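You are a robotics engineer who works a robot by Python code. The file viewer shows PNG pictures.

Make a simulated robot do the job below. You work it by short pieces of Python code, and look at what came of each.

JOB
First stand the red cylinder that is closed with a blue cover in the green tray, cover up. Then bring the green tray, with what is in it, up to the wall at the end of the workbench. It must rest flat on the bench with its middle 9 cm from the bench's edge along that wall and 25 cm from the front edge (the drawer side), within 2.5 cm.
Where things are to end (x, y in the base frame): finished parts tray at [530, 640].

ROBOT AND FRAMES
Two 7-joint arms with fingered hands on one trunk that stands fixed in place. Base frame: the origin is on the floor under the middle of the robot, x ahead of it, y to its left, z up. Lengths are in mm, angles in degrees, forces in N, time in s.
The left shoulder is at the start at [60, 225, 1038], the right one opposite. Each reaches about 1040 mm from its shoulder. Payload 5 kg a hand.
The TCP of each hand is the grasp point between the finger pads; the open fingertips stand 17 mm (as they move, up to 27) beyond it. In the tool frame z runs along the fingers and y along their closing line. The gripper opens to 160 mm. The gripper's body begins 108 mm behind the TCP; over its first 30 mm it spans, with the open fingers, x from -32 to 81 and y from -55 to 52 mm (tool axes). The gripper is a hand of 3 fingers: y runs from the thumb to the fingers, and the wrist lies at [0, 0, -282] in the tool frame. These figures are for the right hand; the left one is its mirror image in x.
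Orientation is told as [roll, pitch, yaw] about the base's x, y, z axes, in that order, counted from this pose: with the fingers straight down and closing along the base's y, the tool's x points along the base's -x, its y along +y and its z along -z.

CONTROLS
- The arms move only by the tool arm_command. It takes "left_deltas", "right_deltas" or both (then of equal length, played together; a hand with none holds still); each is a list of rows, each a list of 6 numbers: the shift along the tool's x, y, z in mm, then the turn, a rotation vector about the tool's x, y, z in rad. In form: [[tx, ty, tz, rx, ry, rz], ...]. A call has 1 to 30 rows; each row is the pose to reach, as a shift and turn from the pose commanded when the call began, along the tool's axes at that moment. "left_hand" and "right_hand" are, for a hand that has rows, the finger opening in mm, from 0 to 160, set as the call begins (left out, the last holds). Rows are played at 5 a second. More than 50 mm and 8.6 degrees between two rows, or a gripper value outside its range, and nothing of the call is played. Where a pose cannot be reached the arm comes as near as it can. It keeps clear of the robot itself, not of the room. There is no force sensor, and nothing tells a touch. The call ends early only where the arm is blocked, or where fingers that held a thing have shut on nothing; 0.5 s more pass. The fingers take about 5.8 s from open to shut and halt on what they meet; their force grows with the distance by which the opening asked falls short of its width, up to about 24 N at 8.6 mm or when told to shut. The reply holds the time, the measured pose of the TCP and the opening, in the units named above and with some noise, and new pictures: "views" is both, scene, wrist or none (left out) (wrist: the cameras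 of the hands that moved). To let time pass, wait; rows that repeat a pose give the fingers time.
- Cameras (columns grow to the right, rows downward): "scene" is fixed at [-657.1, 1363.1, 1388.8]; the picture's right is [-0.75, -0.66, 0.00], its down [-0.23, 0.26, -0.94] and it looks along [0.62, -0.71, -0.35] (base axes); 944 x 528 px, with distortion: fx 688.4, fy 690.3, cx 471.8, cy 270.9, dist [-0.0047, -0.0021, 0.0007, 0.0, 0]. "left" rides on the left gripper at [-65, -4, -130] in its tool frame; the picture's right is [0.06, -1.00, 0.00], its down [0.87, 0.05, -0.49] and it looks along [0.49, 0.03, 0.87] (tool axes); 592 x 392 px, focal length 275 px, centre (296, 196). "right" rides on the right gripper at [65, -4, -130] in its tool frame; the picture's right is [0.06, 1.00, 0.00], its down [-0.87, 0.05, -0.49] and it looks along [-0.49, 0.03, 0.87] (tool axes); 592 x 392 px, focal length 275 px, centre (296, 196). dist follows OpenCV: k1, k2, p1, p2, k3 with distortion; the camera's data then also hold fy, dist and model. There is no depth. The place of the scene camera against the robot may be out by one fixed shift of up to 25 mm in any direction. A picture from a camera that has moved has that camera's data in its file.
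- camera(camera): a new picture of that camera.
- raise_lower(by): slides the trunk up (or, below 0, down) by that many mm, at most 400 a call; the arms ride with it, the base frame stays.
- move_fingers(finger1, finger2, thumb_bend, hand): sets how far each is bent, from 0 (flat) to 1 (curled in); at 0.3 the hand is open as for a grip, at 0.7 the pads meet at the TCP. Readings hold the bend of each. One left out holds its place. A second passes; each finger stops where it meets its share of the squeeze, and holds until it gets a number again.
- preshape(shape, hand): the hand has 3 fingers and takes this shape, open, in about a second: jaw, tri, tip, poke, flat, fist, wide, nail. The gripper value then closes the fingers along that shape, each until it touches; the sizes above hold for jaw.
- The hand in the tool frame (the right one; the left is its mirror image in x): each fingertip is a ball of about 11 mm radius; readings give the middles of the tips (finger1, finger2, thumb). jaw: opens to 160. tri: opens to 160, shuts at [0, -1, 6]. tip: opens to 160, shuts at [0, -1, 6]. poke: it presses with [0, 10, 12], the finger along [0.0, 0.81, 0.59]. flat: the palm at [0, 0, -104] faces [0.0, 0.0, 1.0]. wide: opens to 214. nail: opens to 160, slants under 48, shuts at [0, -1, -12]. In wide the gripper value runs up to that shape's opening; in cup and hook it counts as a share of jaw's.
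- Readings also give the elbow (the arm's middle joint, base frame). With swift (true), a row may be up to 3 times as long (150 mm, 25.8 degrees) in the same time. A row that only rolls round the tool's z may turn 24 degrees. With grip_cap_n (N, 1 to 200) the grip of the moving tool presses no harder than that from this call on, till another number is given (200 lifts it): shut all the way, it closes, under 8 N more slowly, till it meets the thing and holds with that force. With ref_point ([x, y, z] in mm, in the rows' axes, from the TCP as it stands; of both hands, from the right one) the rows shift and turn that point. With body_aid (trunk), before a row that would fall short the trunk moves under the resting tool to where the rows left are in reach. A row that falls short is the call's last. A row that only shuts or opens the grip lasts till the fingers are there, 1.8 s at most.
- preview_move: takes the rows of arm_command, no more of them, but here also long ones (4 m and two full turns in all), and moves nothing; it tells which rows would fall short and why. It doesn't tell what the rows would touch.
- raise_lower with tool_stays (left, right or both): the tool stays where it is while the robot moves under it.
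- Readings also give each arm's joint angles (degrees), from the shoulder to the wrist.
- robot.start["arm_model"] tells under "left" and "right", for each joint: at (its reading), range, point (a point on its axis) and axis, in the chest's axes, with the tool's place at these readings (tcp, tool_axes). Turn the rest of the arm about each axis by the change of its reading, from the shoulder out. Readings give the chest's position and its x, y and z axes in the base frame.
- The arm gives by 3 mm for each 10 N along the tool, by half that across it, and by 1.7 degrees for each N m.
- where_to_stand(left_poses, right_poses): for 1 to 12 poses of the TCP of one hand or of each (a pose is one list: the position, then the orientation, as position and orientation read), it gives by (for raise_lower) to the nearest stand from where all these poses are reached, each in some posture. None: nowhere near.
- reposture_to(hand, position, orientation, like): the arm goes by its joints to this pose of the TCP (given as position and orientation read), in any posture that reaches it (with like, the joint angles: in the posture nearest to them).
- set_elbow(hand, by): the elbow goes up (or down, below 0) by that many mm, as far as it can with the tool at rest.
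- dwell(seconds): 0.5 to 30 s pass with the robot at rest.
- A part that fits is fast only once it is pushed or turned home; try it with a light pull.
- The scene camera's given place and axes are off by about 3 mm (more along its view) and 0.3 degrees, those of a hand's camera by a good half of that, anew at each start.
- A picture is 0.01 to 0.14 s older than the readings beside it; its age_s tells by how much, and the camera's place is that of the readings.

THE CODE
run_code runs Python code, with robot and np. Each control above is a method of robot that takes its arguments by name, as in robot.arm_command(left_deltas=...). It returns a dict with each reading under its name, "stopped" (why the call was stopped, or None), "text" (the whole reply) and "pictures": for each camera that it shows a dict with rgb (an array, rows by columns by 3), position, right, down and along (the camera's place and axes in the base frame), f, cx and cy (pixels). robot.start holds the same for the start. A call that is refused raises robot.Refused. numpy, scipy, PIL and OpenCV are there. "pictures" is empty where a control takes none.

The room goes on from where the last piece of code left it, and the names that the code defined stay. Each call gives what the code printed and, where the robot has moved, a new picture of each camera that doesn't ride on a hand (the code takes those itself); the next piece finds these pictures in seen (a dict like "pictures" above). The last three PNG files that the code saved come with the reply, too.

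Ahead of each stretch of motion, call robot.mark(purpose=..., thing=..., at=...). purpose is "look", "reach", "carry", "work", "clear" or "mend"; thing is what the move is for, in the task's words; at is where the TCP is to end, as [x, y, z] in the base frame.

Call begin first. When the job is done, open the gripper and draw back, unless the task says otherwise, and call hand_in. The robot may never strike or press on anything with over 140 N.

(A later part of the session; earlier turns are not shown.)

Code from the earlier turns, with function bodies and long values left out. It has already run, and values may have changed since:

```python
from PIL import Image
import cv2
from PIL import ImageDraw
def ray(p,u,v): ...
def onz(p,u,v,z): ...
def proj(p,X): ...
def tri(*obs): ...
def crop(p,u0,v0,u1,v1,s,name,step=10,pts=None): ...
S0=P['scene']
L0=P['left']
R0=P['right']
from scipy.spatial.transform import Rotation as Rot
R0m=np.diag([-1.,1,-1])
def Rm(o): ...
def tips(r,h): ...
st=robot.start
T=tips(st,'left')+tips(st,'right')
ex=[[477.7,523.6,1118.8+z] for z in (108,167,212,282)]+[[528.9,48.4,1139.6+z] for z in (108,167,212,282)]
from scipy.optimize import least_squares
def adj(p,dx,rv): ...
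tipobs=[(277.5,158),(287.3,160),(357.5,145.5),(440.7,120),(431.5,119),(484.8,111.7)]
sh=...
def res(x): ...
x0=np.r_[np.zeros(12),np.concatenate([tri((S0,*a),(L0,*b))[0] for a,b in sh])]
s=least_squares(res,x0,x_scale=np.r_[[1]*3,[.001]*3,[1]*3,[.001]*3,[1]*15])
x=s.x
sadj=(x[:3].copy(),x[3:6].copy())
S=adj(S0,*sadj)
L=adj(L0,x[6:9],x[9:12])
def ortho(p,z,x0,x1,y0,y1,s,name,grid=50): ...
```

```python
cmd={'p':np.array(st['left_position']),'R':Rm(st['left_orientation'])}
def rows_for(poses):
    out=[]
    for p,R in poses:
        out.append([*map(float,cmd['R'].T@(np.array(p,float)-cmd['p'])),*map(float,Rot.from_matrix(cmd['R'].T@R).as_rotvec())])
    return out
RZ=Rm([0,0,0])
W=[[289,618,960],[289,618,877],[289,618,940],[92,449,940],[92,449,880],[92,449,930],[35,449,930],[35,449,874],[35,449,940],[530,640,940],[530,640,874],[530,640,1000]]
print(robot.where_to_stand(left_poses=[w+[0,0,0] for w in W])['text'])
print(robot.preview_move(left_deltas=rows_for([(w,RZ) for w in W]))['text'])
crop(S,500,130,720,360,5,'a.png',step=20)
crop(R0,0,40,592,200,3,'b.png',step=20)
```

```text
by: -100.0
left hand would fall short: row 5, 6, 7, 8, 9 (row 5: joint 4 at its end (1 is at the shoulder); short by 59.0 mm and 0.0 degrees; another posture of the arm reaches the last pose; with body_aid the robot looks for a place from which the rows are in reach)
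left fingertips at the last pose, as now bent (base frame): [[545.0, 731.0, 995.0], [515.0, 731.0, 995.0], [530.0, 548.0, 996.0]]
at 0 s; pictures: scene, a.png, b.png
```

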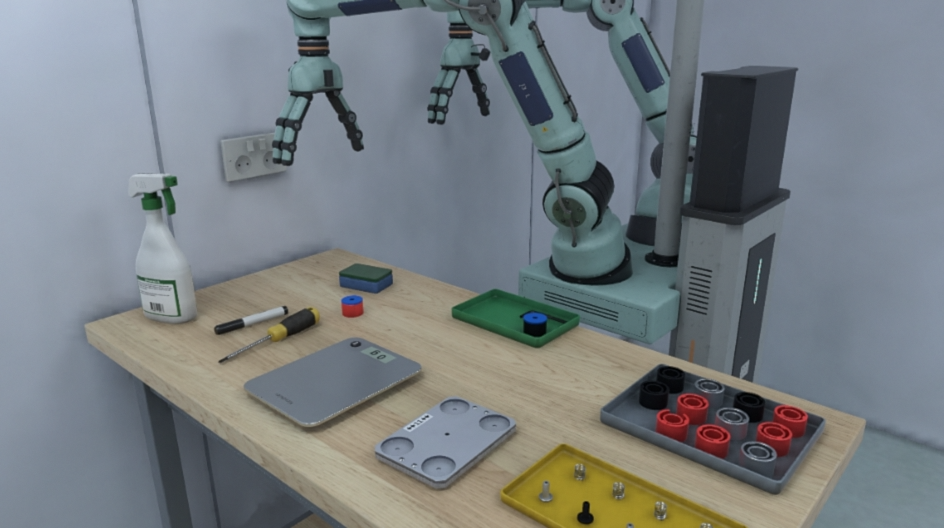

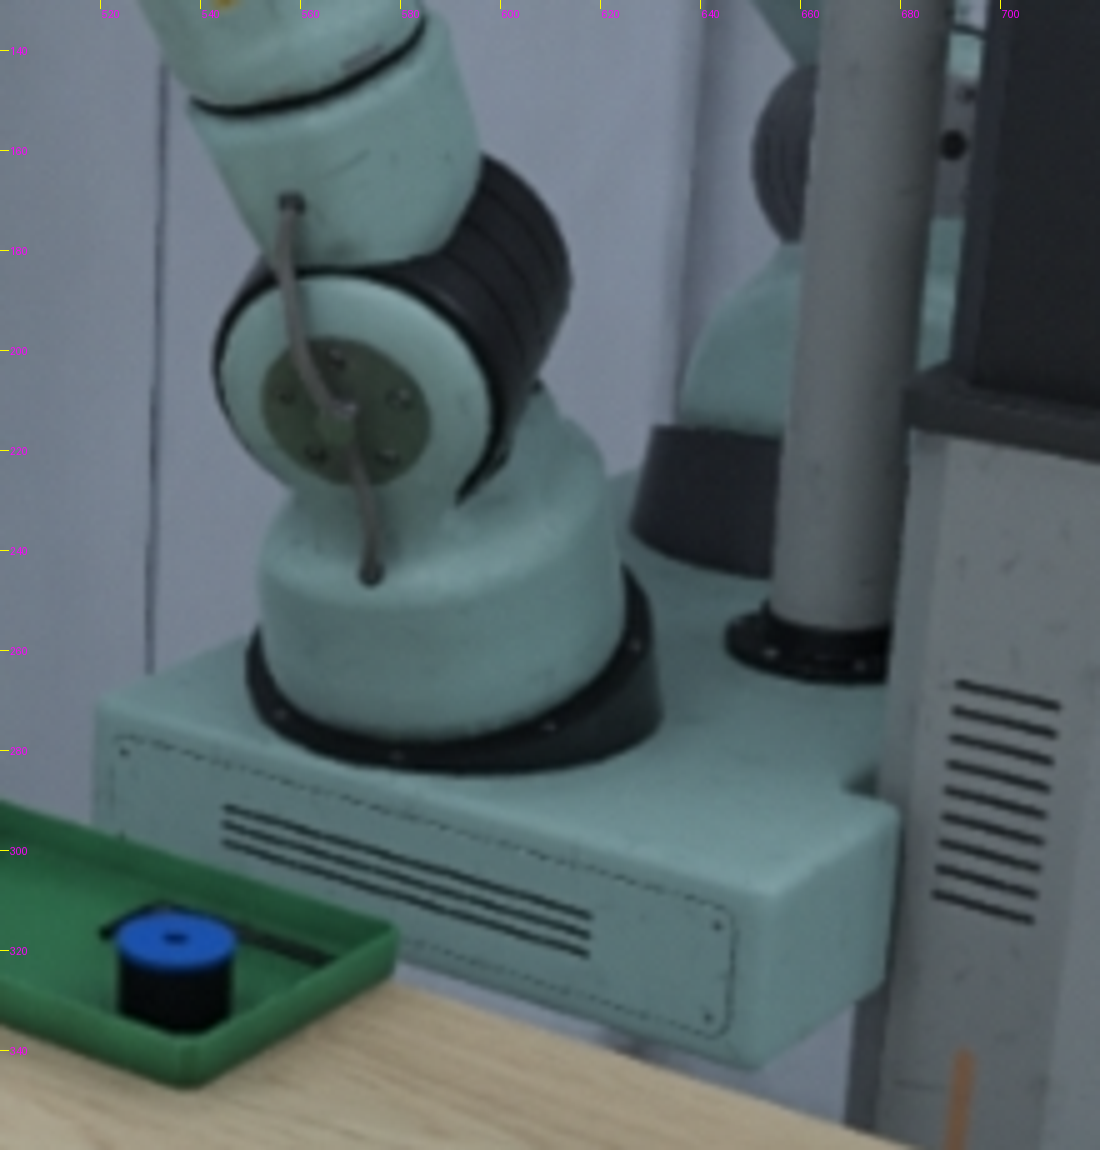

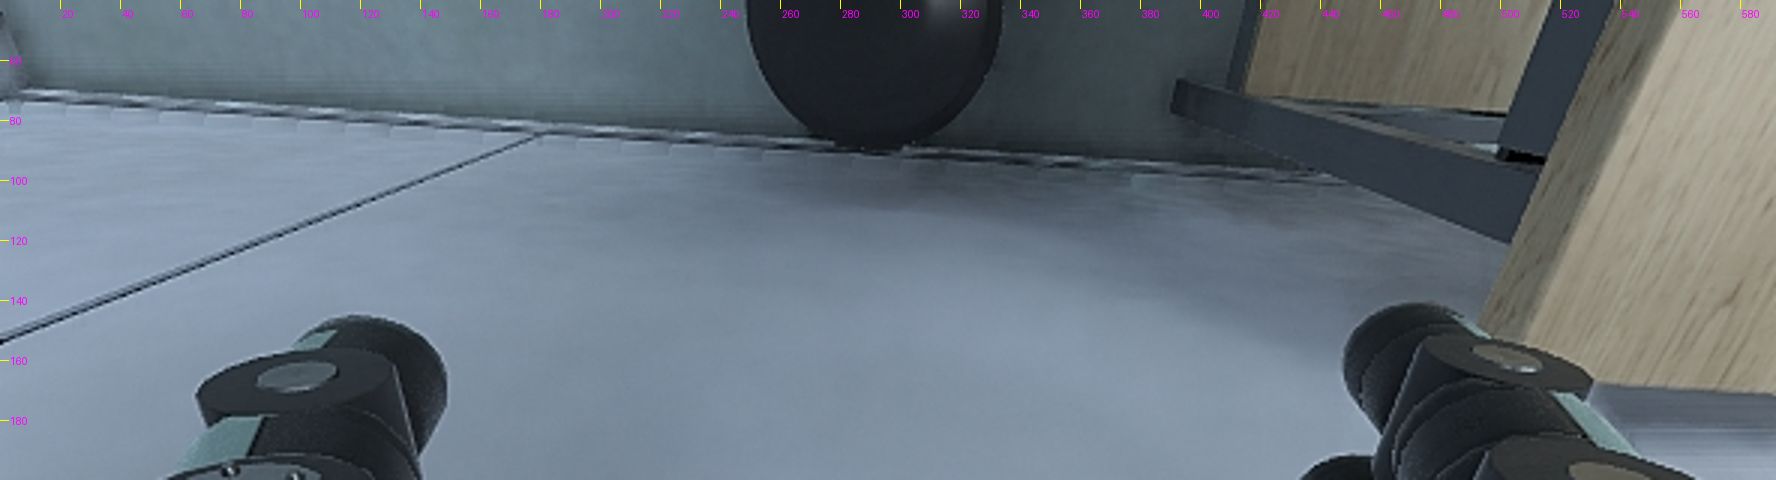

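```python
M=st['arm_model']['left']
def fk(q):
    R=np.eye(3);t=np.zeros(3);pts=[]
    for i in range(7):
        p=np.array(M['point'][i]);pts.append(R@p+t)
        Ri=Rot.from_rotvec(np.array(M['axis'][i])*np.radians(q[i]-M['at'][i])).as_matrix()
        t=R@(p-Ri@p)+t;R=R@Ri
    return R@np.array(M['tcp'])+t,R@np.array(M['tool_axes']).T,pts
for q4 in (2,20,40,60,120,130,140,147):
    q=list(M['at']);q[3]=q4;_,_,pts=fk(q);print(q4,np.linalg.norm(pts[5]-pts[1]).round())
lo,hi=np.array(M['range']).T
for by in (-100,-130,-160):
    q=np.array(M['at']);print('by',by)
    prev=np.array(st['left_position'])+[0,0,by]
    for w in W:
        for a in np.linspace(0.2,1,5):
            tgt=prev+(np.array(w)-prev)*a-[0,.8,1036.6+by];q0=q.copy()
            def f(q):
                p,R,_=fk(q);return np.r_[p-tgt,300*Rot.from_matrix(R@RZ.T).as_rotvec(),0.02*(q-q0)]
            s=least_squares(f,q,bounds=(lo,hi));q=s.x
        prev=np.array(w);print(w,q.round(),np.linalg.norm(s.fun[:6]).round(1),fk(q)[2][3].round())
```

```text
2 756.0
20 757.0
40 736.0
60 693.0
120 447.0
130 392.0
140 334.0
147 293.0
by -100
[289, 618, 960] [ 27.  -7. -20. 100. -42.  86.  21.] 0.0 [ 44. 369. 377.]
[289, 618, 877] [ 28.  -3. -23. 108. -35.  69.  26.] 0.0 [ 68. 383. 371.]
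[289, 618, 940] [ 27.  -6. -20. 102. -40.  82.  23.] 0.0 [ 48. 372. 376.]
[92, 449, 940] [ 35. -45. -14. 135. -51.  90.  21.] 0.0 [-157.  201.  339.]
[92, 449, 880] [ 34. -43. -19. 143. -50.  77.  28.] 0.0 [-151.  218.  344.]
[92, 449, 930] [ 34. -45. -14. 136. -51.  88.  22.] 0.0 [-157.  203.  340.]
[35, 449, 930] [ 37. -51. -20. 136. -56.  92.  13.] 0.0 [-179.  168.  320.]
[35, 449, 874] [ 35. -49. -26. 143. -56.  80.  20.] 0.0 [-181.  185.  322.]
[35, 449, 940] [ 37. -51. -19. 135. -56.  94.  12.] 0.0 [-178.  166.  321.]
[530, 640, 940] [ 26.  25.  -9.  62. -43.  99.  26.] 0.0 [240. 434. 294.]
[530, 640, 874] [ 28.  26.  -8.  70. -38.  87.  32.] 0.0 [242. 442. 287.]
[530, 640, 1000] [ 24.  26. -11.  51. -49. 113.  18.] 0.0 [247. 430. 293.]
by -130
[289, 618, 960] [ 26.  -8. -19.  96. -44.  92.  19.] 0.0 [ 40. 367. 377.]
[289, 618, 877] [ 27.  -5. -22. 106. -37.  75.  25.] 0.0 [ 57. 377. 374.]
[289, 618, 940] [ 26.  -7. -20.  99. -43.  88.  21.] 0.0 [ 43. 369. 377.]
[92, 449, 940] [ 33. -46. -12. 131. -53.  97.  19.] 0.0 [-163.  202.  335.]
[92, 449, 880] [ 32. -45. -17. 139. -52.  84.  26.] 0.0 [-163.  214.  336.]
[92, 449, 930] [ 33. -46. -13. 132. -53.  95.  20.] 0.0 [-164.  203.  335.]
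[35, 449, 930] [ 35. -52. -18. 132. -58. 100.  11.] 0.0 [-186.  170.  315.]
[35, 449, 874] [ 33. -51. -23. 140. -58.  89.  18.] 0.0 [-192.  182.  313.]
[35, 449, 940] [ 36. -52. -17. 131. -58. 101.  10.] 0.0 [-185.  169.  316.]
[530, 640, 940] [ 26.  25.  -9.  57. -46. 106.  22.] 0.0 [241. 433. 295.]
[530, 640, 874] [ 28.  25.  -8.  67. -41.  92.  29.] 0.0 [239. 439. 291.]
[530, 640, 1000] [ 24.  27. -11.  43. -54. 122.  12.] 0.0 [257. 430. 287.]
by -160
[289, 618, 960] [ 25.  -8. -18.  92. -47.  98.  17.] 0.0 [ 38. 366. 378.]
[289, 618, 877] [ 26.  -6. -21. 102. -40.  81.  23.] 0.0 [ 49. 372. 375.]
[289, 618, 940] [ 25.  -8. -19.  95. -45.  94.  18.] 0.0 [ 39. 367. 377.]
[92, 449, 940] [ 32. -46. -10. 126. -55. 104.  17.] 0.0 [-167.  205.  333.]
[92, 449, 880] [ 30. -46. -15. 135. -53.  92.  24.] 0.0 [-171.  213.  331.]
[92, 449, 930] [ 32. -46. -11. 128. -55. 102.  18.] 0.0 [-168.  206.  333.]
[35, 449, 930] [ 34. -52. -16. 128. -60. 107.   8.] 0.0 [-190.  174.  313.]
[35, 449, 874] [ 32. -53. -21. 136. -59.  96.  16.] 0.0 [-200.  183.  306.]
[35, 449, 940] [ 34. -52. -15. 126. -61. 109.   7.] 0.0 [-188.  173.  314.]
[530, 640, 940] [ 25.  26.  -9.  51. -50. 113.  18.] 0.0 [246. 432. 292.]
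[530, 640, 874] [ 27.  25.  -7.  63. -43.  98.  27.] 0.0 [238. 437. 294.]
[530, 640, 1000] [ 23.  30. -13.  33. -60. 134.   3.] 0.0 [273. 432. 273.]
at 0 s; pictures: none, as the robot has not moved
```

```python
def path(way,vmax=35,acc=12,blend=30):
    # rounded polyline from the commanded point, eased at both ends; vmax mm/row, acc mm/row^2
    pts=[cmd['p'].astype(float)]+[np.array(w,float) for w in way]
    dense=[pts[0]]
    for i in range(1,len(pts)-1):
        a,b,c=pts[i-1],pts[i],pts[i+1]
        la,lc=np.linalg.norm(b-a),np.linalg.norm(c-b)
        p0=b+(a-b)/la*min(blend,la*.5);p2=b+(c-b)/lc*min(blend,lc*.5)
        for t in np.linspace(0,1,12): dense.append((1-t)**2*p0+2*t*(1-t)*b+t*t*p2)
    dense.append(pts[-1]);dense=np.array(dense)
    s=np.r_[0,np.cumsum(np.linalg.norm(np.diff(dense,axis=0),axis=1))];Lg=s[-1]
    for n in range(1,200):
        v=np.minimum(vmax,acc*np.minimum(np.arange(n)+.7,np.arange(n)[::-1]+.7))
        if v.sum()>=Lg:break
    q=np.cumsum(v)*Lg/v.sum()
    return [np.array([np.interp(k,s,dense[:,j]) for j in range(3)]) for k in q]
def show(r):
    print('t',r['time_s'],'stopped',r['stopped'],r['left_position'],r['left_orientation'],'w',r['left_grip_width'],r['left_fingertips'],r['left_joint angles'],'chest',r['chest position'])
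def go(way,o=None,hand=None,views='wrist',vmax=35,acc=12,blend=30,**kw):
    ps=path(way,vmax,acc,blend);R1=cmd['R'] if o is None else Rm(o)
    rv=Rot.from_matrix(cmd['R'].T@R1).as_rotvec();n=len(ps)
    poses=[(p,cmd['R']@Rot.from_rotvec(rv*(i+1)/n).as_matrix()) for i,p in enumerate(ps)]
    a=dict(left_deltas=rows_for(poses),views=views,**kw)
    if hand is not None:a['left_hand']=hand
    r=robot.arm_command(**a)
    if r['stopped'] is None: cmd['p'],cmd['R']=poses[-1]
    else: print(r['text'])
    print(n,'rows');show(r);return r
robot.mark(purpose='reach',thing='red cylinder with blue cover',at=[289,618,877])
r=robot.raise_lower(by=-140);show(r)
cmd['p']=np.array(r['left_position'])
r=go([[289,618,935]],hand=66)
print(r['text'])
L1=robot.camera(camera='left')['pictures']['left']
crop(L1,0,0,592,392,2,'a.png',step=50,pts=[[288.8,618.3,876.5]])
```

```text
t 2.3 stopped None [476.7, 522.9, 979.7] [0.0, 0.0, 0.0] w 159.8 [[-14.9, 91.2, 5.8], [15.4, 91.2, 6.4], [0.2, -91.9, 5.3]] [15.3, 7.9, -5.9, 80.1, -49.8, 102.3, 37.4] chest [0.3, -0.7, 898.2]
9 rows
t 4.6 stopped None [288.1, 619.4, 934.9] [0.0, 0.0, 0.0] w 65.3 [[-14.8, 40.7, 6.1], [15.3, 41.1, 5.2], [-0.6, -45.1, 5.1]] [27.2, -7.0, -18.9, 97.7, -42.7, 88.9, 20.0] chest [0.2, -0.8, 898.2]
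time_s: 4.6
left_position: [288.1, 619.4, 934.9]
left_orientation: [0.0, 0.0, 0.0]
left_grip_width: 65.3
left_shape: jaw
left_bend: [0.55, 0.55, 0.53]
left_fingertips: [[-14.8, 40.7, 6.1], [15.3, 41.1, 5.2], [-0.6, -45.1, 5.1]]
left_joint angles: [27.2, -7.0, -18.9, 97.7, -42.7, 88.9, 20.0]
left_elbow: [43.4, 368.4, 1278.5]
right_position: [530.1, 48.4, 1000.0]
right_orientation: [0.0, 0.0, -0.2]
right_grip_width: 159.8
right_shape: jaw
right_bend: [0.3, 0.3, 0.3]
right_fingertips: [[15.1, 90.6, 6.8], [-15.3, 90.2, 7.8], [0.1, -91.8, 5.2]]
right_joint angles: [-44.0, 34.1, -7.7, 69.7, -46.0, 107.8, -85.7]
right_elbow: [248.5, -166.9, 1249.2]
left joints allow a turn about the tool's z of: [190.0, -150.0]
trunk travel left (down, up): [-286.0, 304.0]
chest position: [0.2, -0.8, 898.2]
chest axes: [[1.0, 0.0, -0.0001], [0.0, 1.0, -0.0001], [0.0001, 0.0001, 1.0]]
at 5 s; pictures: scene, a.png
```

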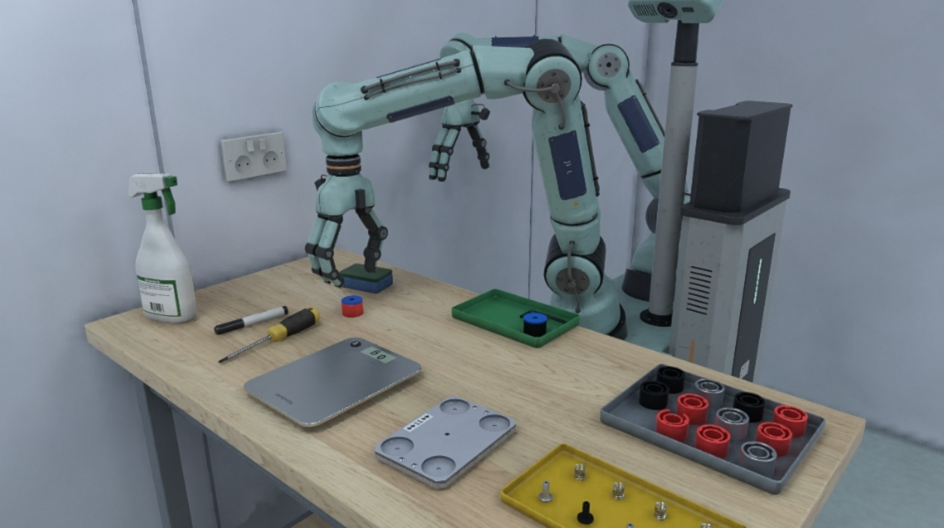

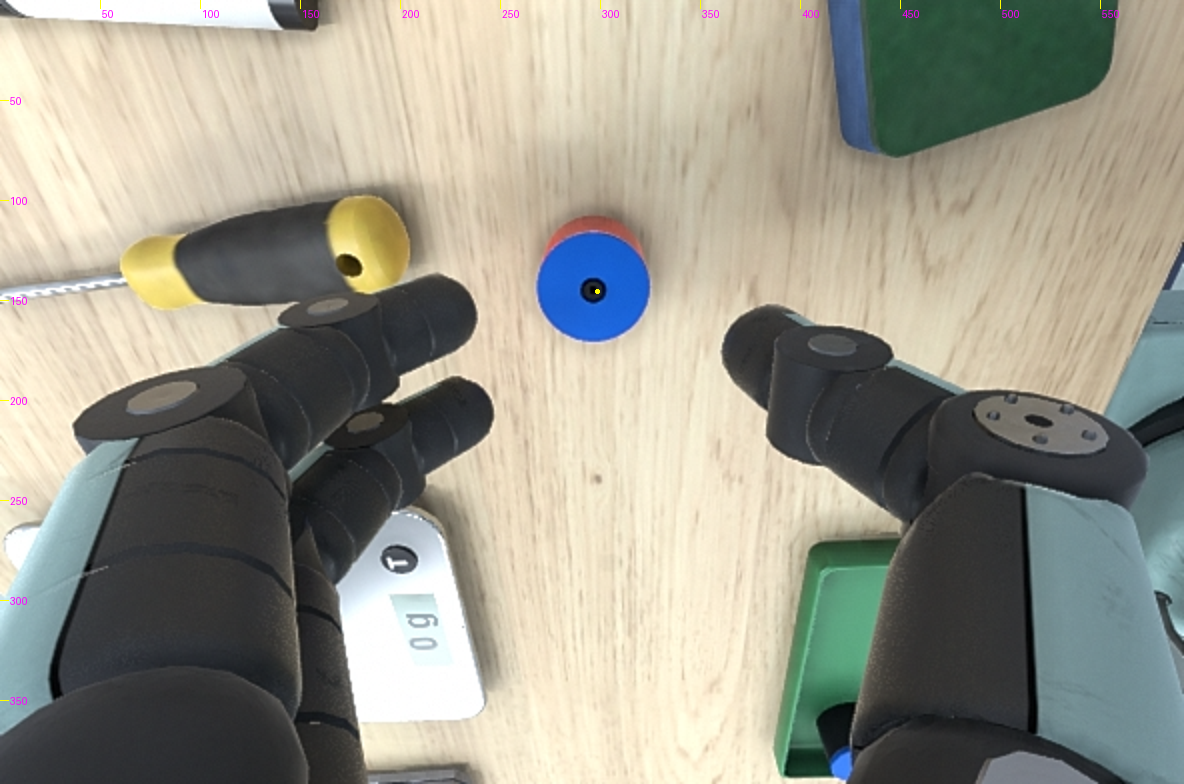

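```python
S1=adj(seen['scene'],*sadj)
print('cyl',tri((S,352,299.3),(L,245.5,222.3),(L1,296.7,145.2)),tri((L0,245.5,222.3),(L1,296.7,145.2)))
print('knot',tri((L0,254,259.3),(L1,298.5,239.5)),onz(L1,298.5,239.5,850))
print('button',tri((L0,203.5,280),(L1,199.5,279.5),(S,355.5,343.5)))
print('rim',onz(L1,268.7,143,877),onz(L1,325,143,877),onz(L1,297,116,877),onz(L1,297,171,877), 'base',onz(L1,297,107.5,850))
print('screwdriver end',onz(L1,205,122,865))
def onx(p,u,v,x):
    o,d=ray(p,u,v); return o+d*(x-o[0])/d[0]
tcp=np.array(r['left_position'])
for u,v,dx in[(164,153,29),(81,199,30),(416,172.5,14),(519.5,210,16)]: print(onx(L1,u,v,tcp[0]+dx)-tcp)
crop(S1,285,180,415,335,7,'a.png',pts=tips(r,'left'))
```

```text
cyl (array([288.9, 618.8, 876.5]), [0.5, 0.4, 0.9]) (array([288.4, 619.2, 875.4]), [0.6, 0.6])
knot (array([175.8, 624.7, 840.9]), [0.0, 0.0]) [183.  624.3 850. ]
button (array([154.3, 723. , 868.8]), [1.2, 1.5, 0.4])
rim [292.2 639.4 877. ] [289.7 599.5 877. ] [309.8 618.2 877. ] [269.2 620.7 877. ] base [309.9 618.1 850. ]
screwdriver end [306.9 685.5 865. ]
[29.  53.8 22.9]
[30.  61.4 61.8]
[ 14.  -51.4  23.7]
[ 16.  -69.9  58.5]
at 5 s; pictures: a.png
```

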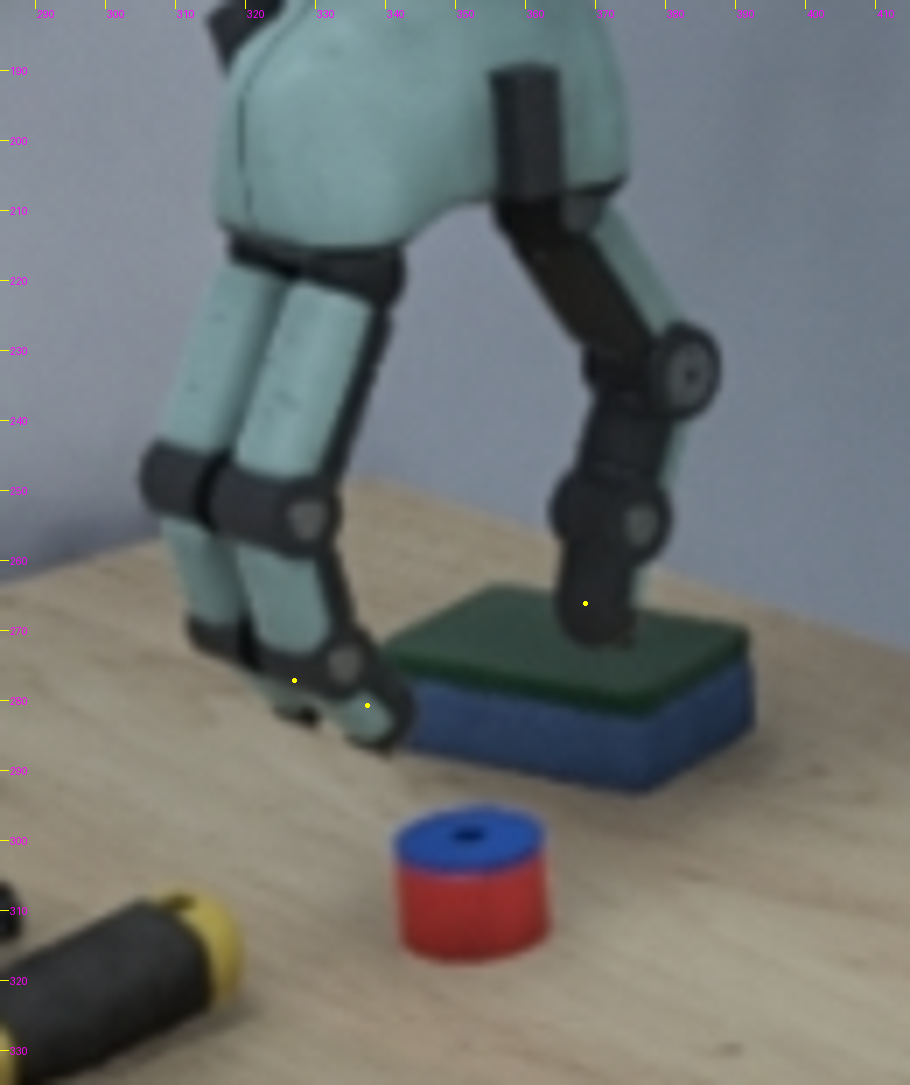

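```python
robot.mark(purpose='reach',thing='red cylinder with blue cover',at=[289.5,619,871])
r=go([[289.5,618.5,871]],hand=56,vmax=22,acc=9,views='none')
r=robot.arm_command(left_deltas=[[0]*6],left_hand=0,grip_cap_n=14,views='wrist');show(r)
L2=robot.camera(camera='left');show(L2);L2=L2['pictures']['left']
crop(L2,0,0,592,392,2,'a.png',step=50,pts=[[289.4,619.3,877]])
S2=adj(robot.camera(camera='scene')['pictures']['scene'],*sadj)
crop(S2,285,210,415,345,7,'b.png',pts=tips(r,'left'))
```

```text
5 rows
t 6.2 stopped None [288.6, 619.7, 873.1] [0.0, 0.0, 0.0] w 56.6 [[-14.7, 38.7, 6.7], [15.1, 39.6, 6.2], [-0.2, -39.8, 4.0]] [28.2, -4.6, -21.1, 104.9, -37.6, 76.4, 24.1] chest [0.1, -0.8, 898.2]
t 8.0 stopped None [288.7, 619.8, 872.8] [0.0, 0.0, 0.0] w 34.1 [[-15.1, 27.9, 5.9], [14.7, 25.0, 5.6], [0.0, -26.6, 3.7]] [28.2, -4.6, -21.2, 104.9, -37.5, 76.3, 24.1] chest [0.1, -0.8, 898.2]
Traceback (most recent call last):
  File "code10", line 5, in <module>
    L2=robot.camera(camera='left');show(L2);L2=L2['pictures']['left']
                                   ~~~~^^^^
  File "code8", line 19, in show
    print('t',r['time_s'],'stopped',r['stopped'],r['left_position'],r['left_orientation'],'w',r['left_grip_width'],r['left_fingertips'],r['left_joint angles'],'chest',r['chest position'])
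              ~^^^^^^^^^^
KeyError: 'time_s'
at 8 s; pictures: scene
```

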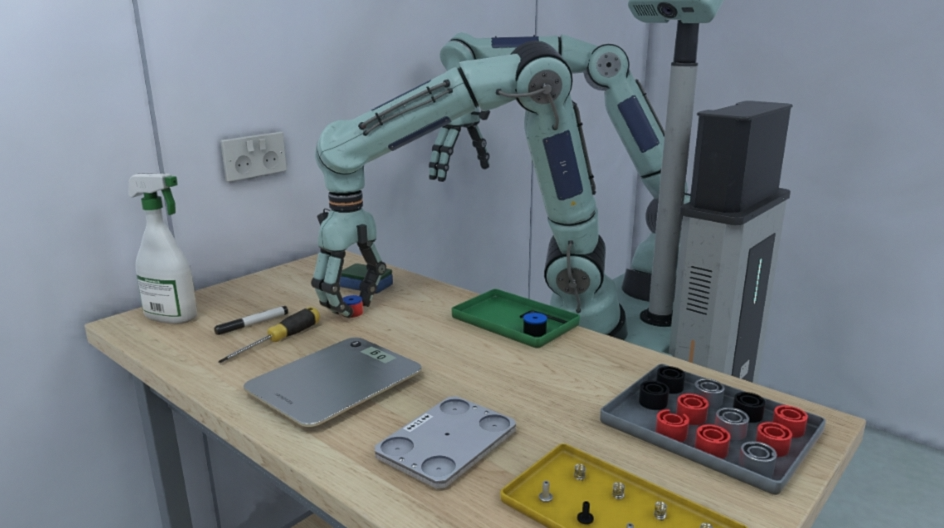

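```python
def camL(): return robot.camera(camera='left')['pictures']['left']
def camS(): return adj(robot.camera(camera='scene')['pictures']['scene'],*sadj)
L2=camL();S2=camS()
crop(L2,0,0,592,392,2,'a.png',step=50,pts=[[289.4,619.3,877]]+tips(r,'left'))
crop(S2,285,210,415,345,7,'b.png',pts=tips(r,'left'))
```

```text
at 8 s; pictures: a.png, b.png
```

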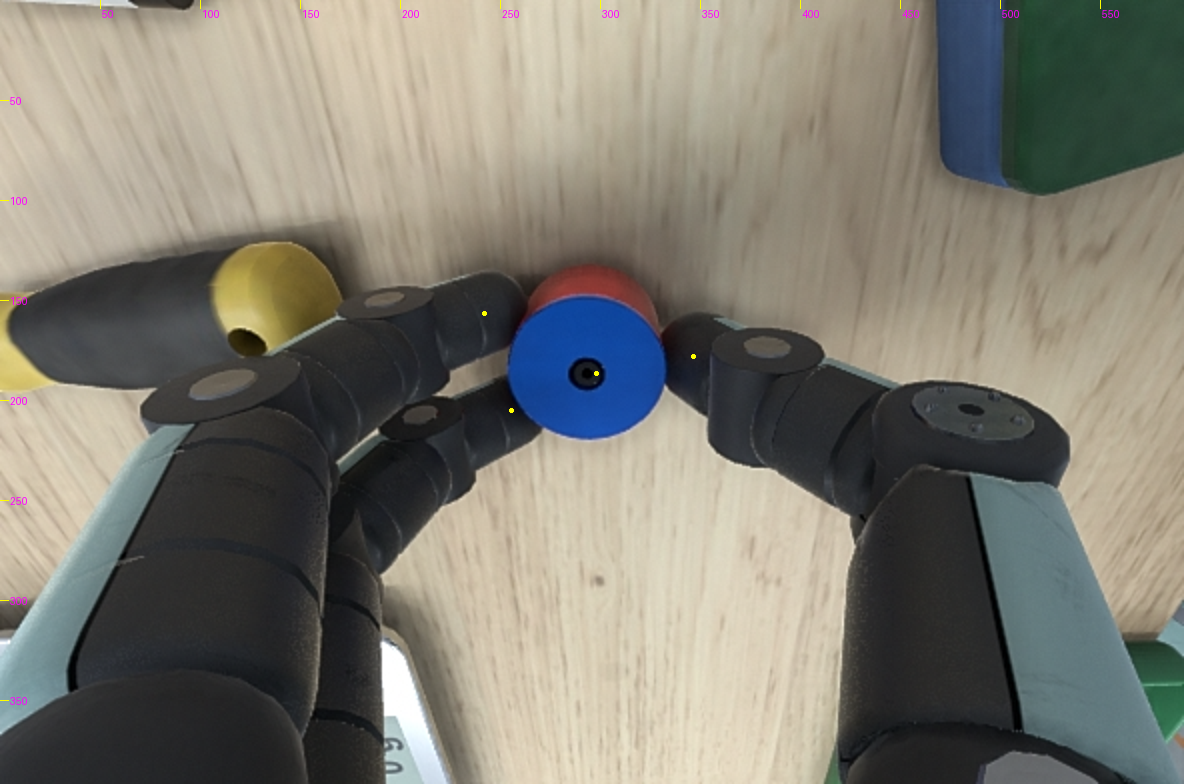

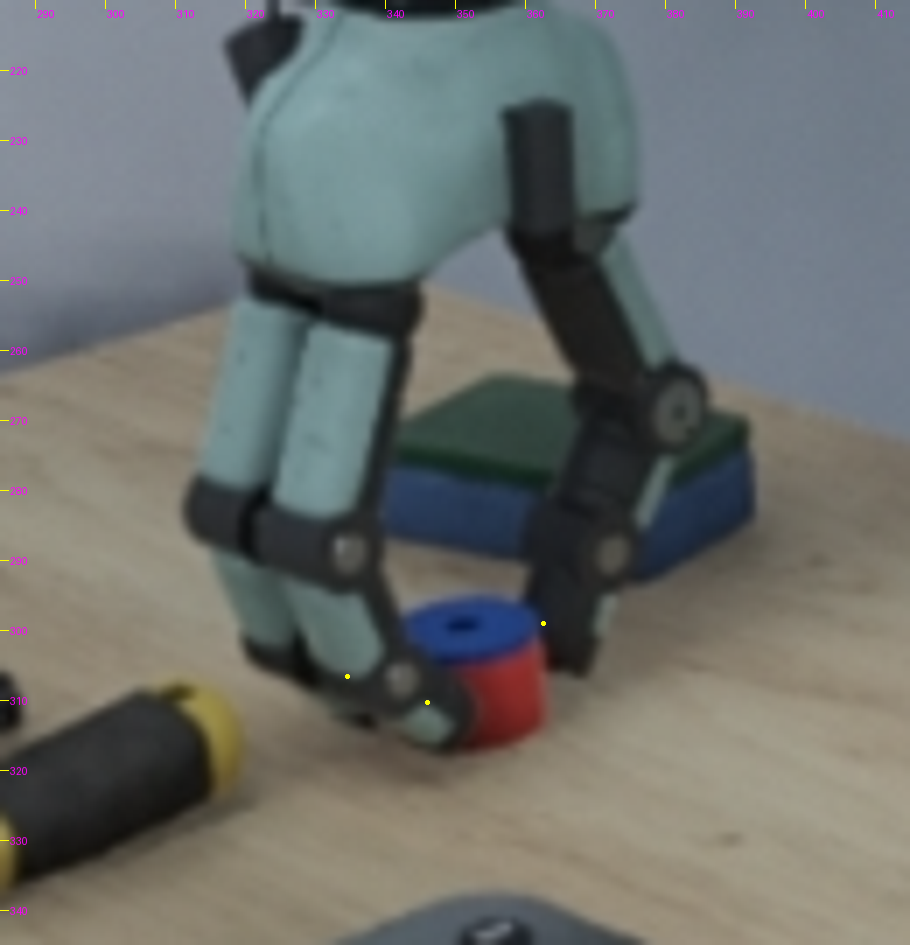

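```python
robot.mark(purpose='carry',thing='red cylinder with blue cover',at=[90,447,876])
r=go([[289.5,618.5,930],[90,446.5,922]],vmax=35,acc=10,blend=40,views='none')
L3=camL();S3=camS()
TR=[[136.1,513.8,870],[135.4,385.1,870],[-61.9,385.2,870],[-59.3,513.2,870]]
crop(L3,0,0,592,392,2,'a.png',step=50,pts=TR)
crop(S3,420,200,600,360,6,'b.png',pts=tips(r,'left'))
ortho(L3,870,-90,170,360,540,4,'c.png',grid=20)
```

```text
12 rows
t 10.8 stopped None [90.0, 447.0, 922.7] [0.1, -0.1, 0.0] w 31.1 [[-14.4, 26.7, 6.0], [15.0, 24.1, 5.4], [0.0, -26.6, 3.7]] [33.8, -46.2, -12.2, 132.2, -52.3, 95.2, 19.3] chest [0.1, -0.9, 898.2]
at 11 s; pictures: scene, a.png, b.png, c.png
```

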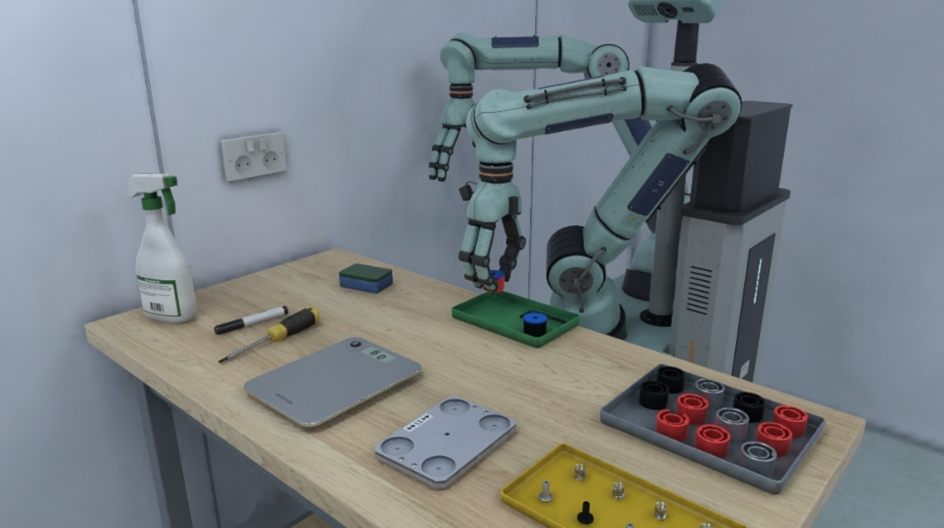

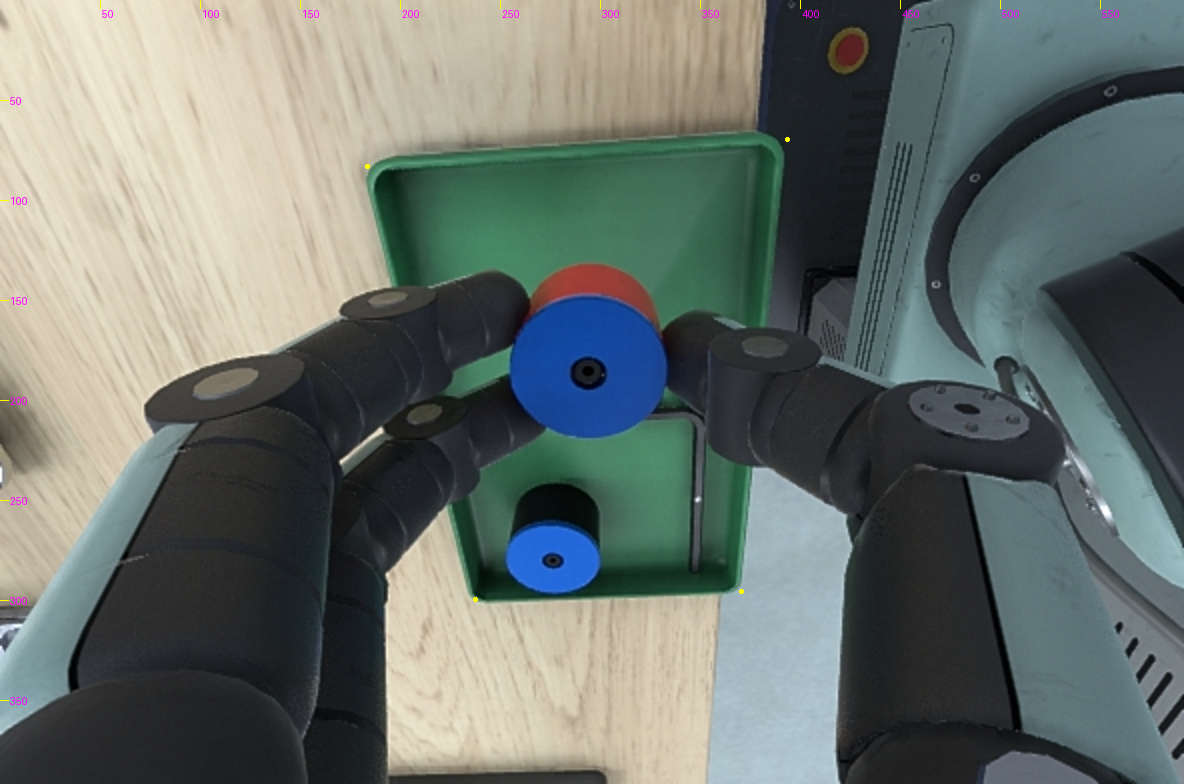

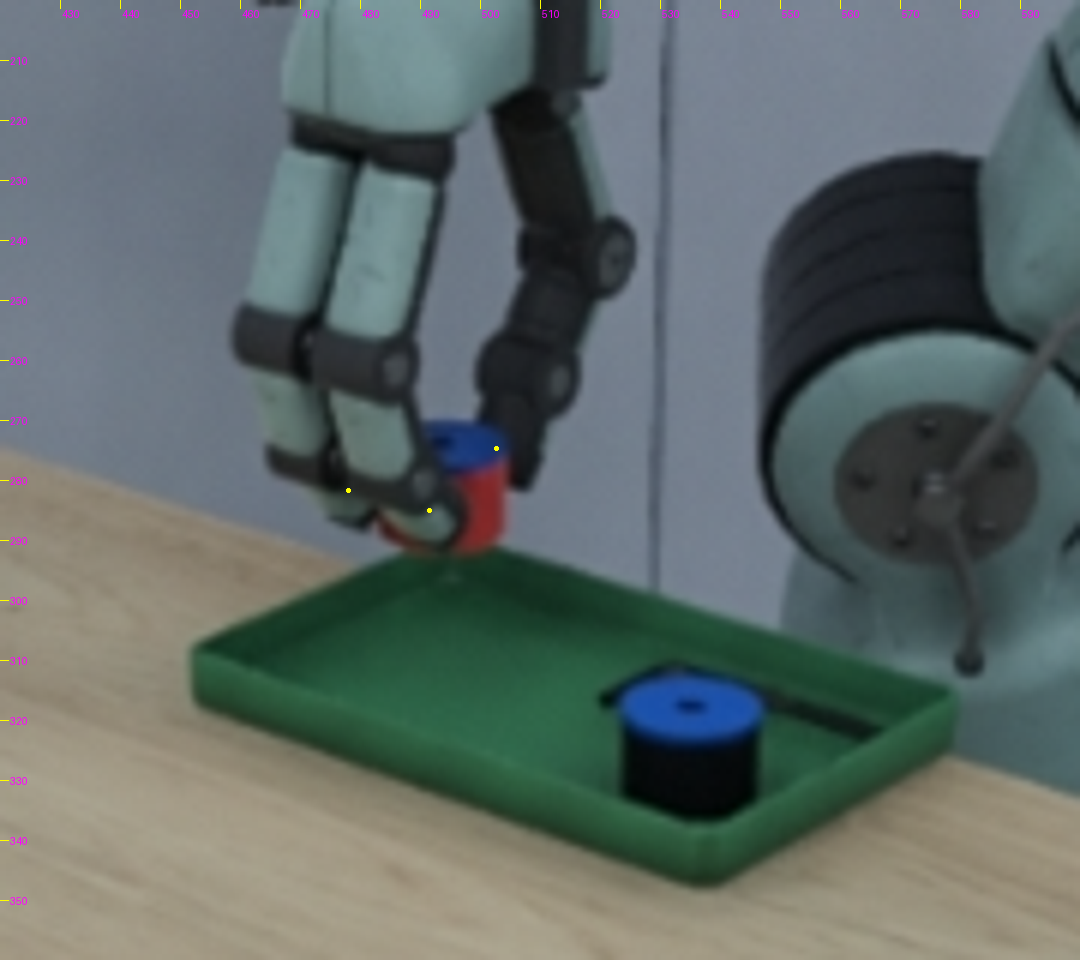

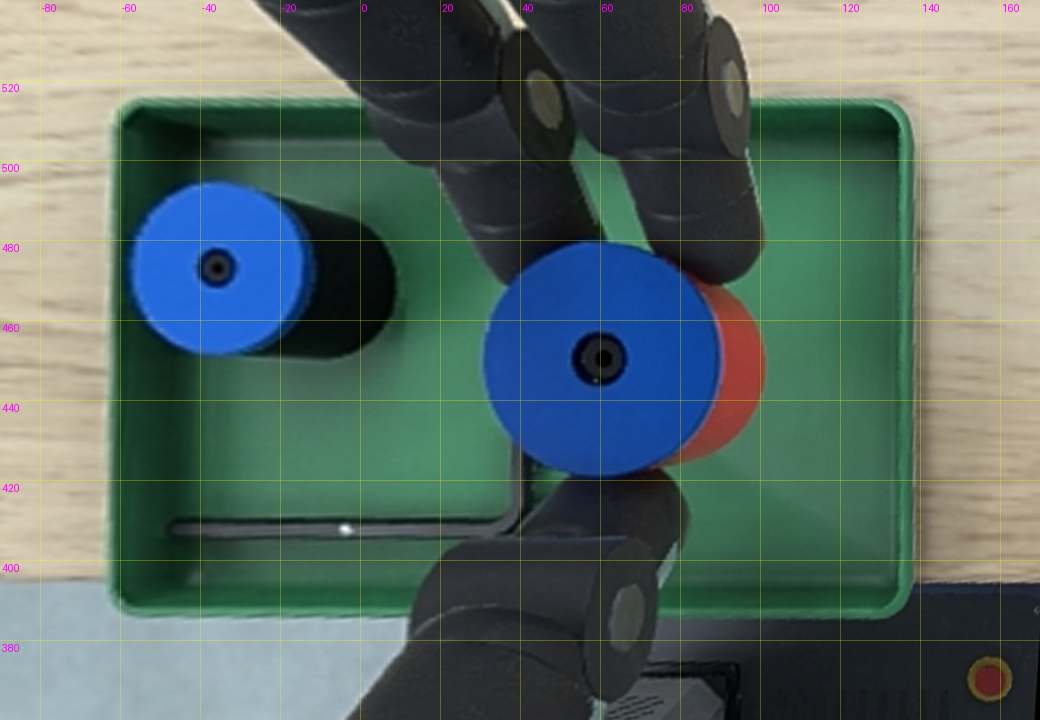

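```python
B,e=tri((S,535.1,317.6),(L,335,338.3),(L3,276.5,280.3));print('black top',B,e)
print('dia',np.linalg.norm(onz(L3,253.2,280,B[2])-onz(L3,300,278,B[2])))
print('black base',onx(L3,278,241.7,B[0]+20))
print('key end',tri((L,362.2,338),(L3,347.3,286)), 'bend',tri((S,532.5,311),(L,364,310.5),(L3,348,208)))
print('red top now',tri((S3,493.7,273.5),(L3,294.2,186)))
print('red top at grip',tri((S2,351.2,299.2),(L2,293.5,187)))
crop(L3,230,170,390,310,7,'a.png')
```

```text
black top [-22.4 470.3 882.5] [0.1, 0.7, 0.8]
dia 40.09625474491876
black base [ -2.4 469.3 855.8]
key end (array([-54.1, 405.9, 863.6]), [0.8, 0.8]) bend (array([ 30.7, 405.7, 857.3]), [1.0, 1.4, 1.7])
red top now (array([ 90.2, 447.6, 928.9]), [0.5, 0.5])
red top at grip (array([289. , 621. , 877.3]), [0.9, 0.9])
at 11 s; pictures: a.png
```

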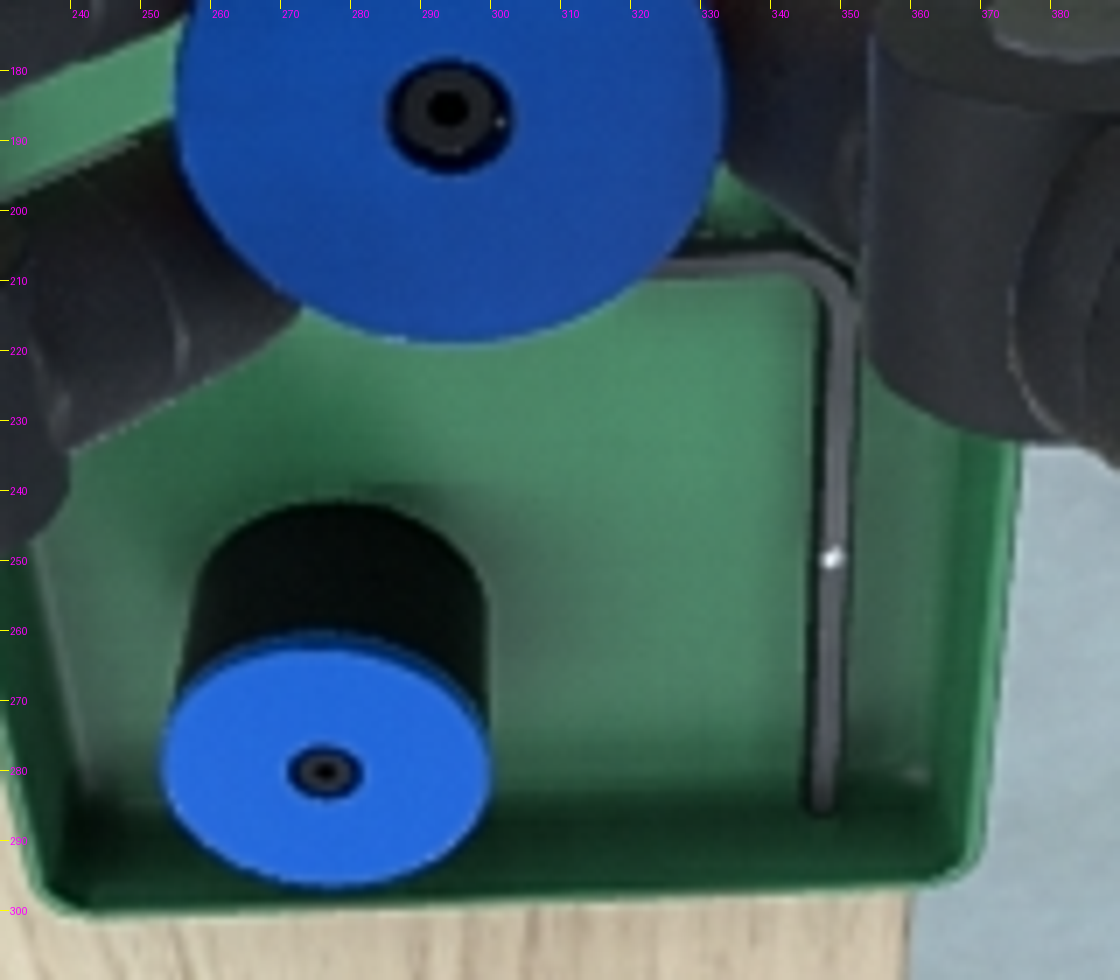

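```python
robot.mark(purpose='carry',thing='red cylinder with blue cover',at=[90,448,876])
r=go([[90,448,875.3]],vmax=16,acc=6,views='none')
L4=camL();S4=camS()
crop(L4,0,0,592,392,2,'a.png',step=50,pts=TR)
crop(S4,440,240,600,360,7,'b.png')
```

```text
6 rows
t 12.3 stopped None [91.6, 448.4, 876.1] [-0.1, 0.0, 0.0] w 31.1 [[-14.4, 26.7, 6.0], [15.0, 24.1, 5.4], [0.0, -26.6, 3.7]] [32.3, -44.7, -16.4, 138.3, -51.5, 85.6, 25.0] chest [0.1, -0.8, 898.2]
at 12 s; pictures: scene, a.png, b.png
```

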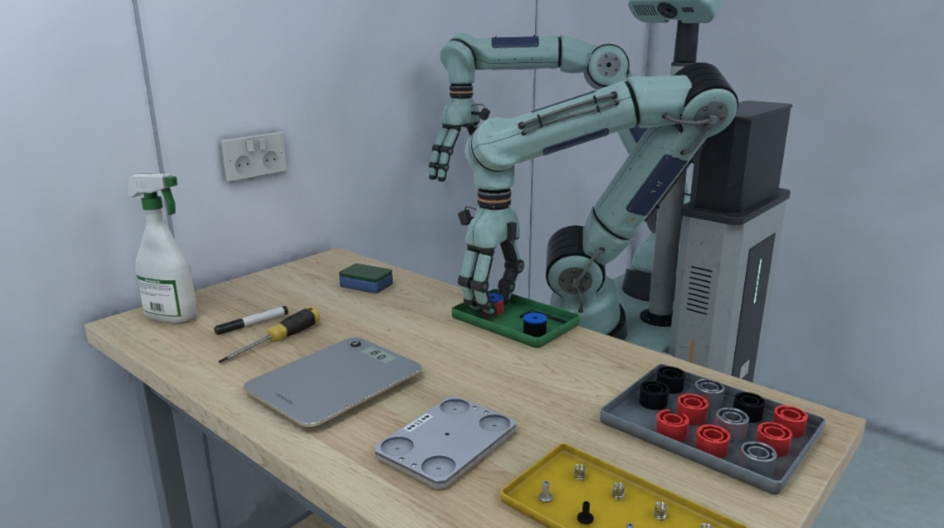

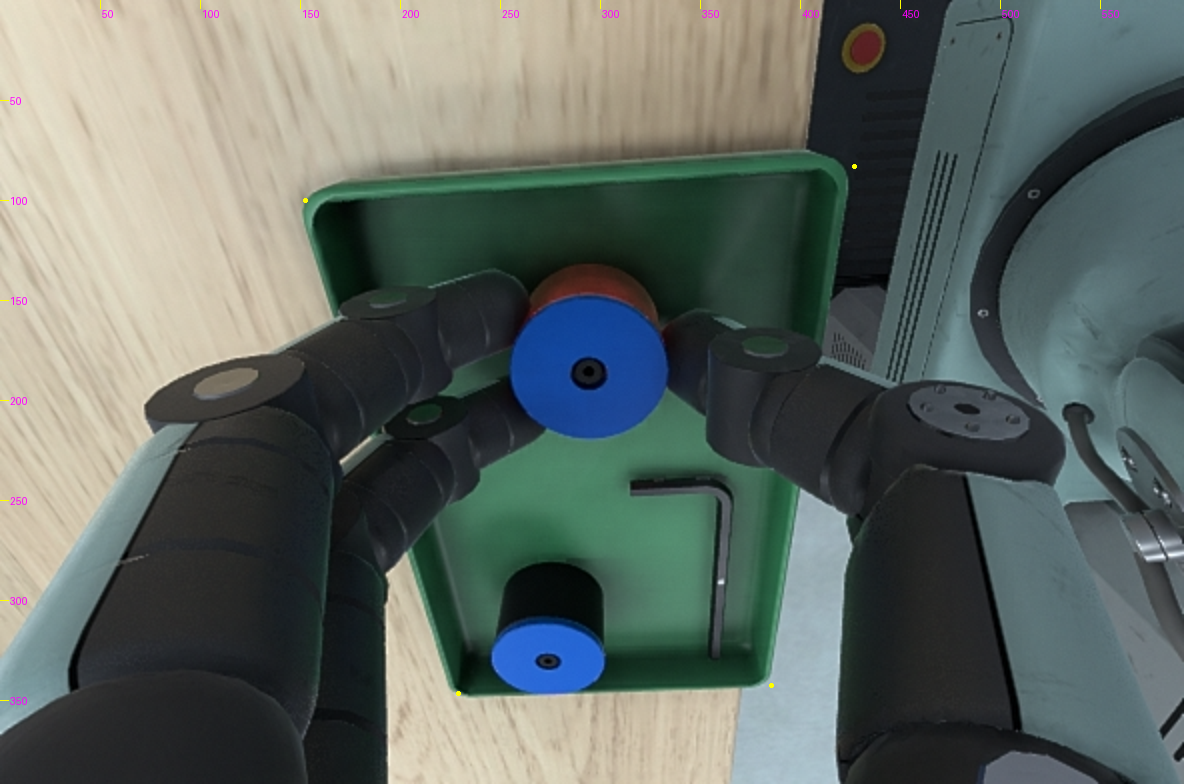

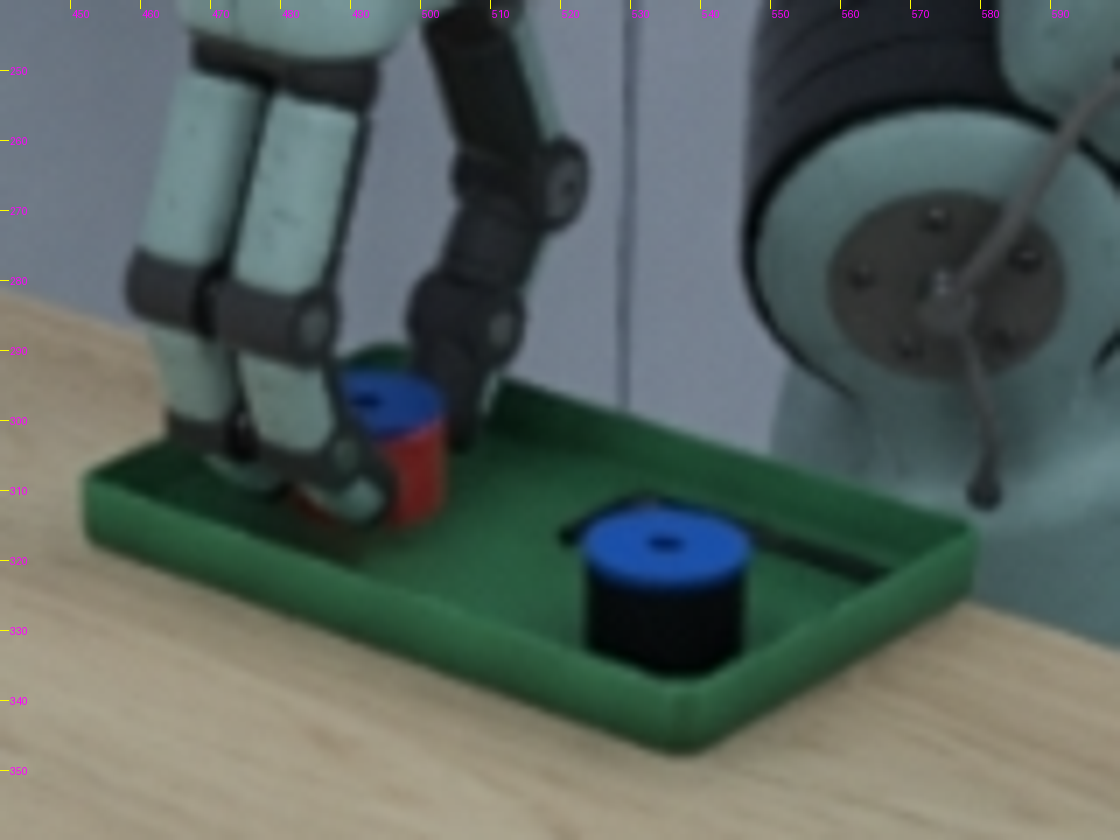

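```python
robot.mark(purpose='clear',thing='red cylinder with blue cover',at=[90,448,876])
r=robot.arm_command(left_deltas=[[0]*6],left_hand=50);show(r)
robot.mark(purpose='reach',thing='green tray',at=[36,450,870])
r=go([[90,448,918],[35,450,912]],hand=156,vmax=14,acc=18,blend=18,views='none')
L5=camL();S5=camS()
crop(L5,0,0,592,392,2,'a.png',step=50,pts=TR+tips(r,'left'))
crop(S5,440,220,600,360,7,'b.png',pts=tips(r,'left'))
ortho(L5,870,-90,170,340,560,4,'c.png',grid=20)
```

```text
t 13.6 stopped None [91.6, 448.4, 876.0] [0.0, 0.0, 0.0] w 50.0 [[-14.6, 35.2, 7.3], [15.0, 35.2, 6.2], [-0.3, -37.0, 4.9]] [32.3, -44.8, -16.4, 138.3, -51.5, 85.5, 25.1] chest [0.1, -0.8, 898.2]
7 rows
t 15.5 stopped None [35.3, 450.1, 911.5] [-0.1, -0.1, 0.0] w 152.9 [[-14.7, 89.3, 5.6], [14.5, 87.9, 6.1], [-0.5, -87.5, 6.3]] [25.5, -54.2, -20.2, 133.5, -63.9, 103.3, 17.0] chest [0.2, -0.8, 898.7]
at 16 s; pictures: scene, a.png, b.png, c.png
```

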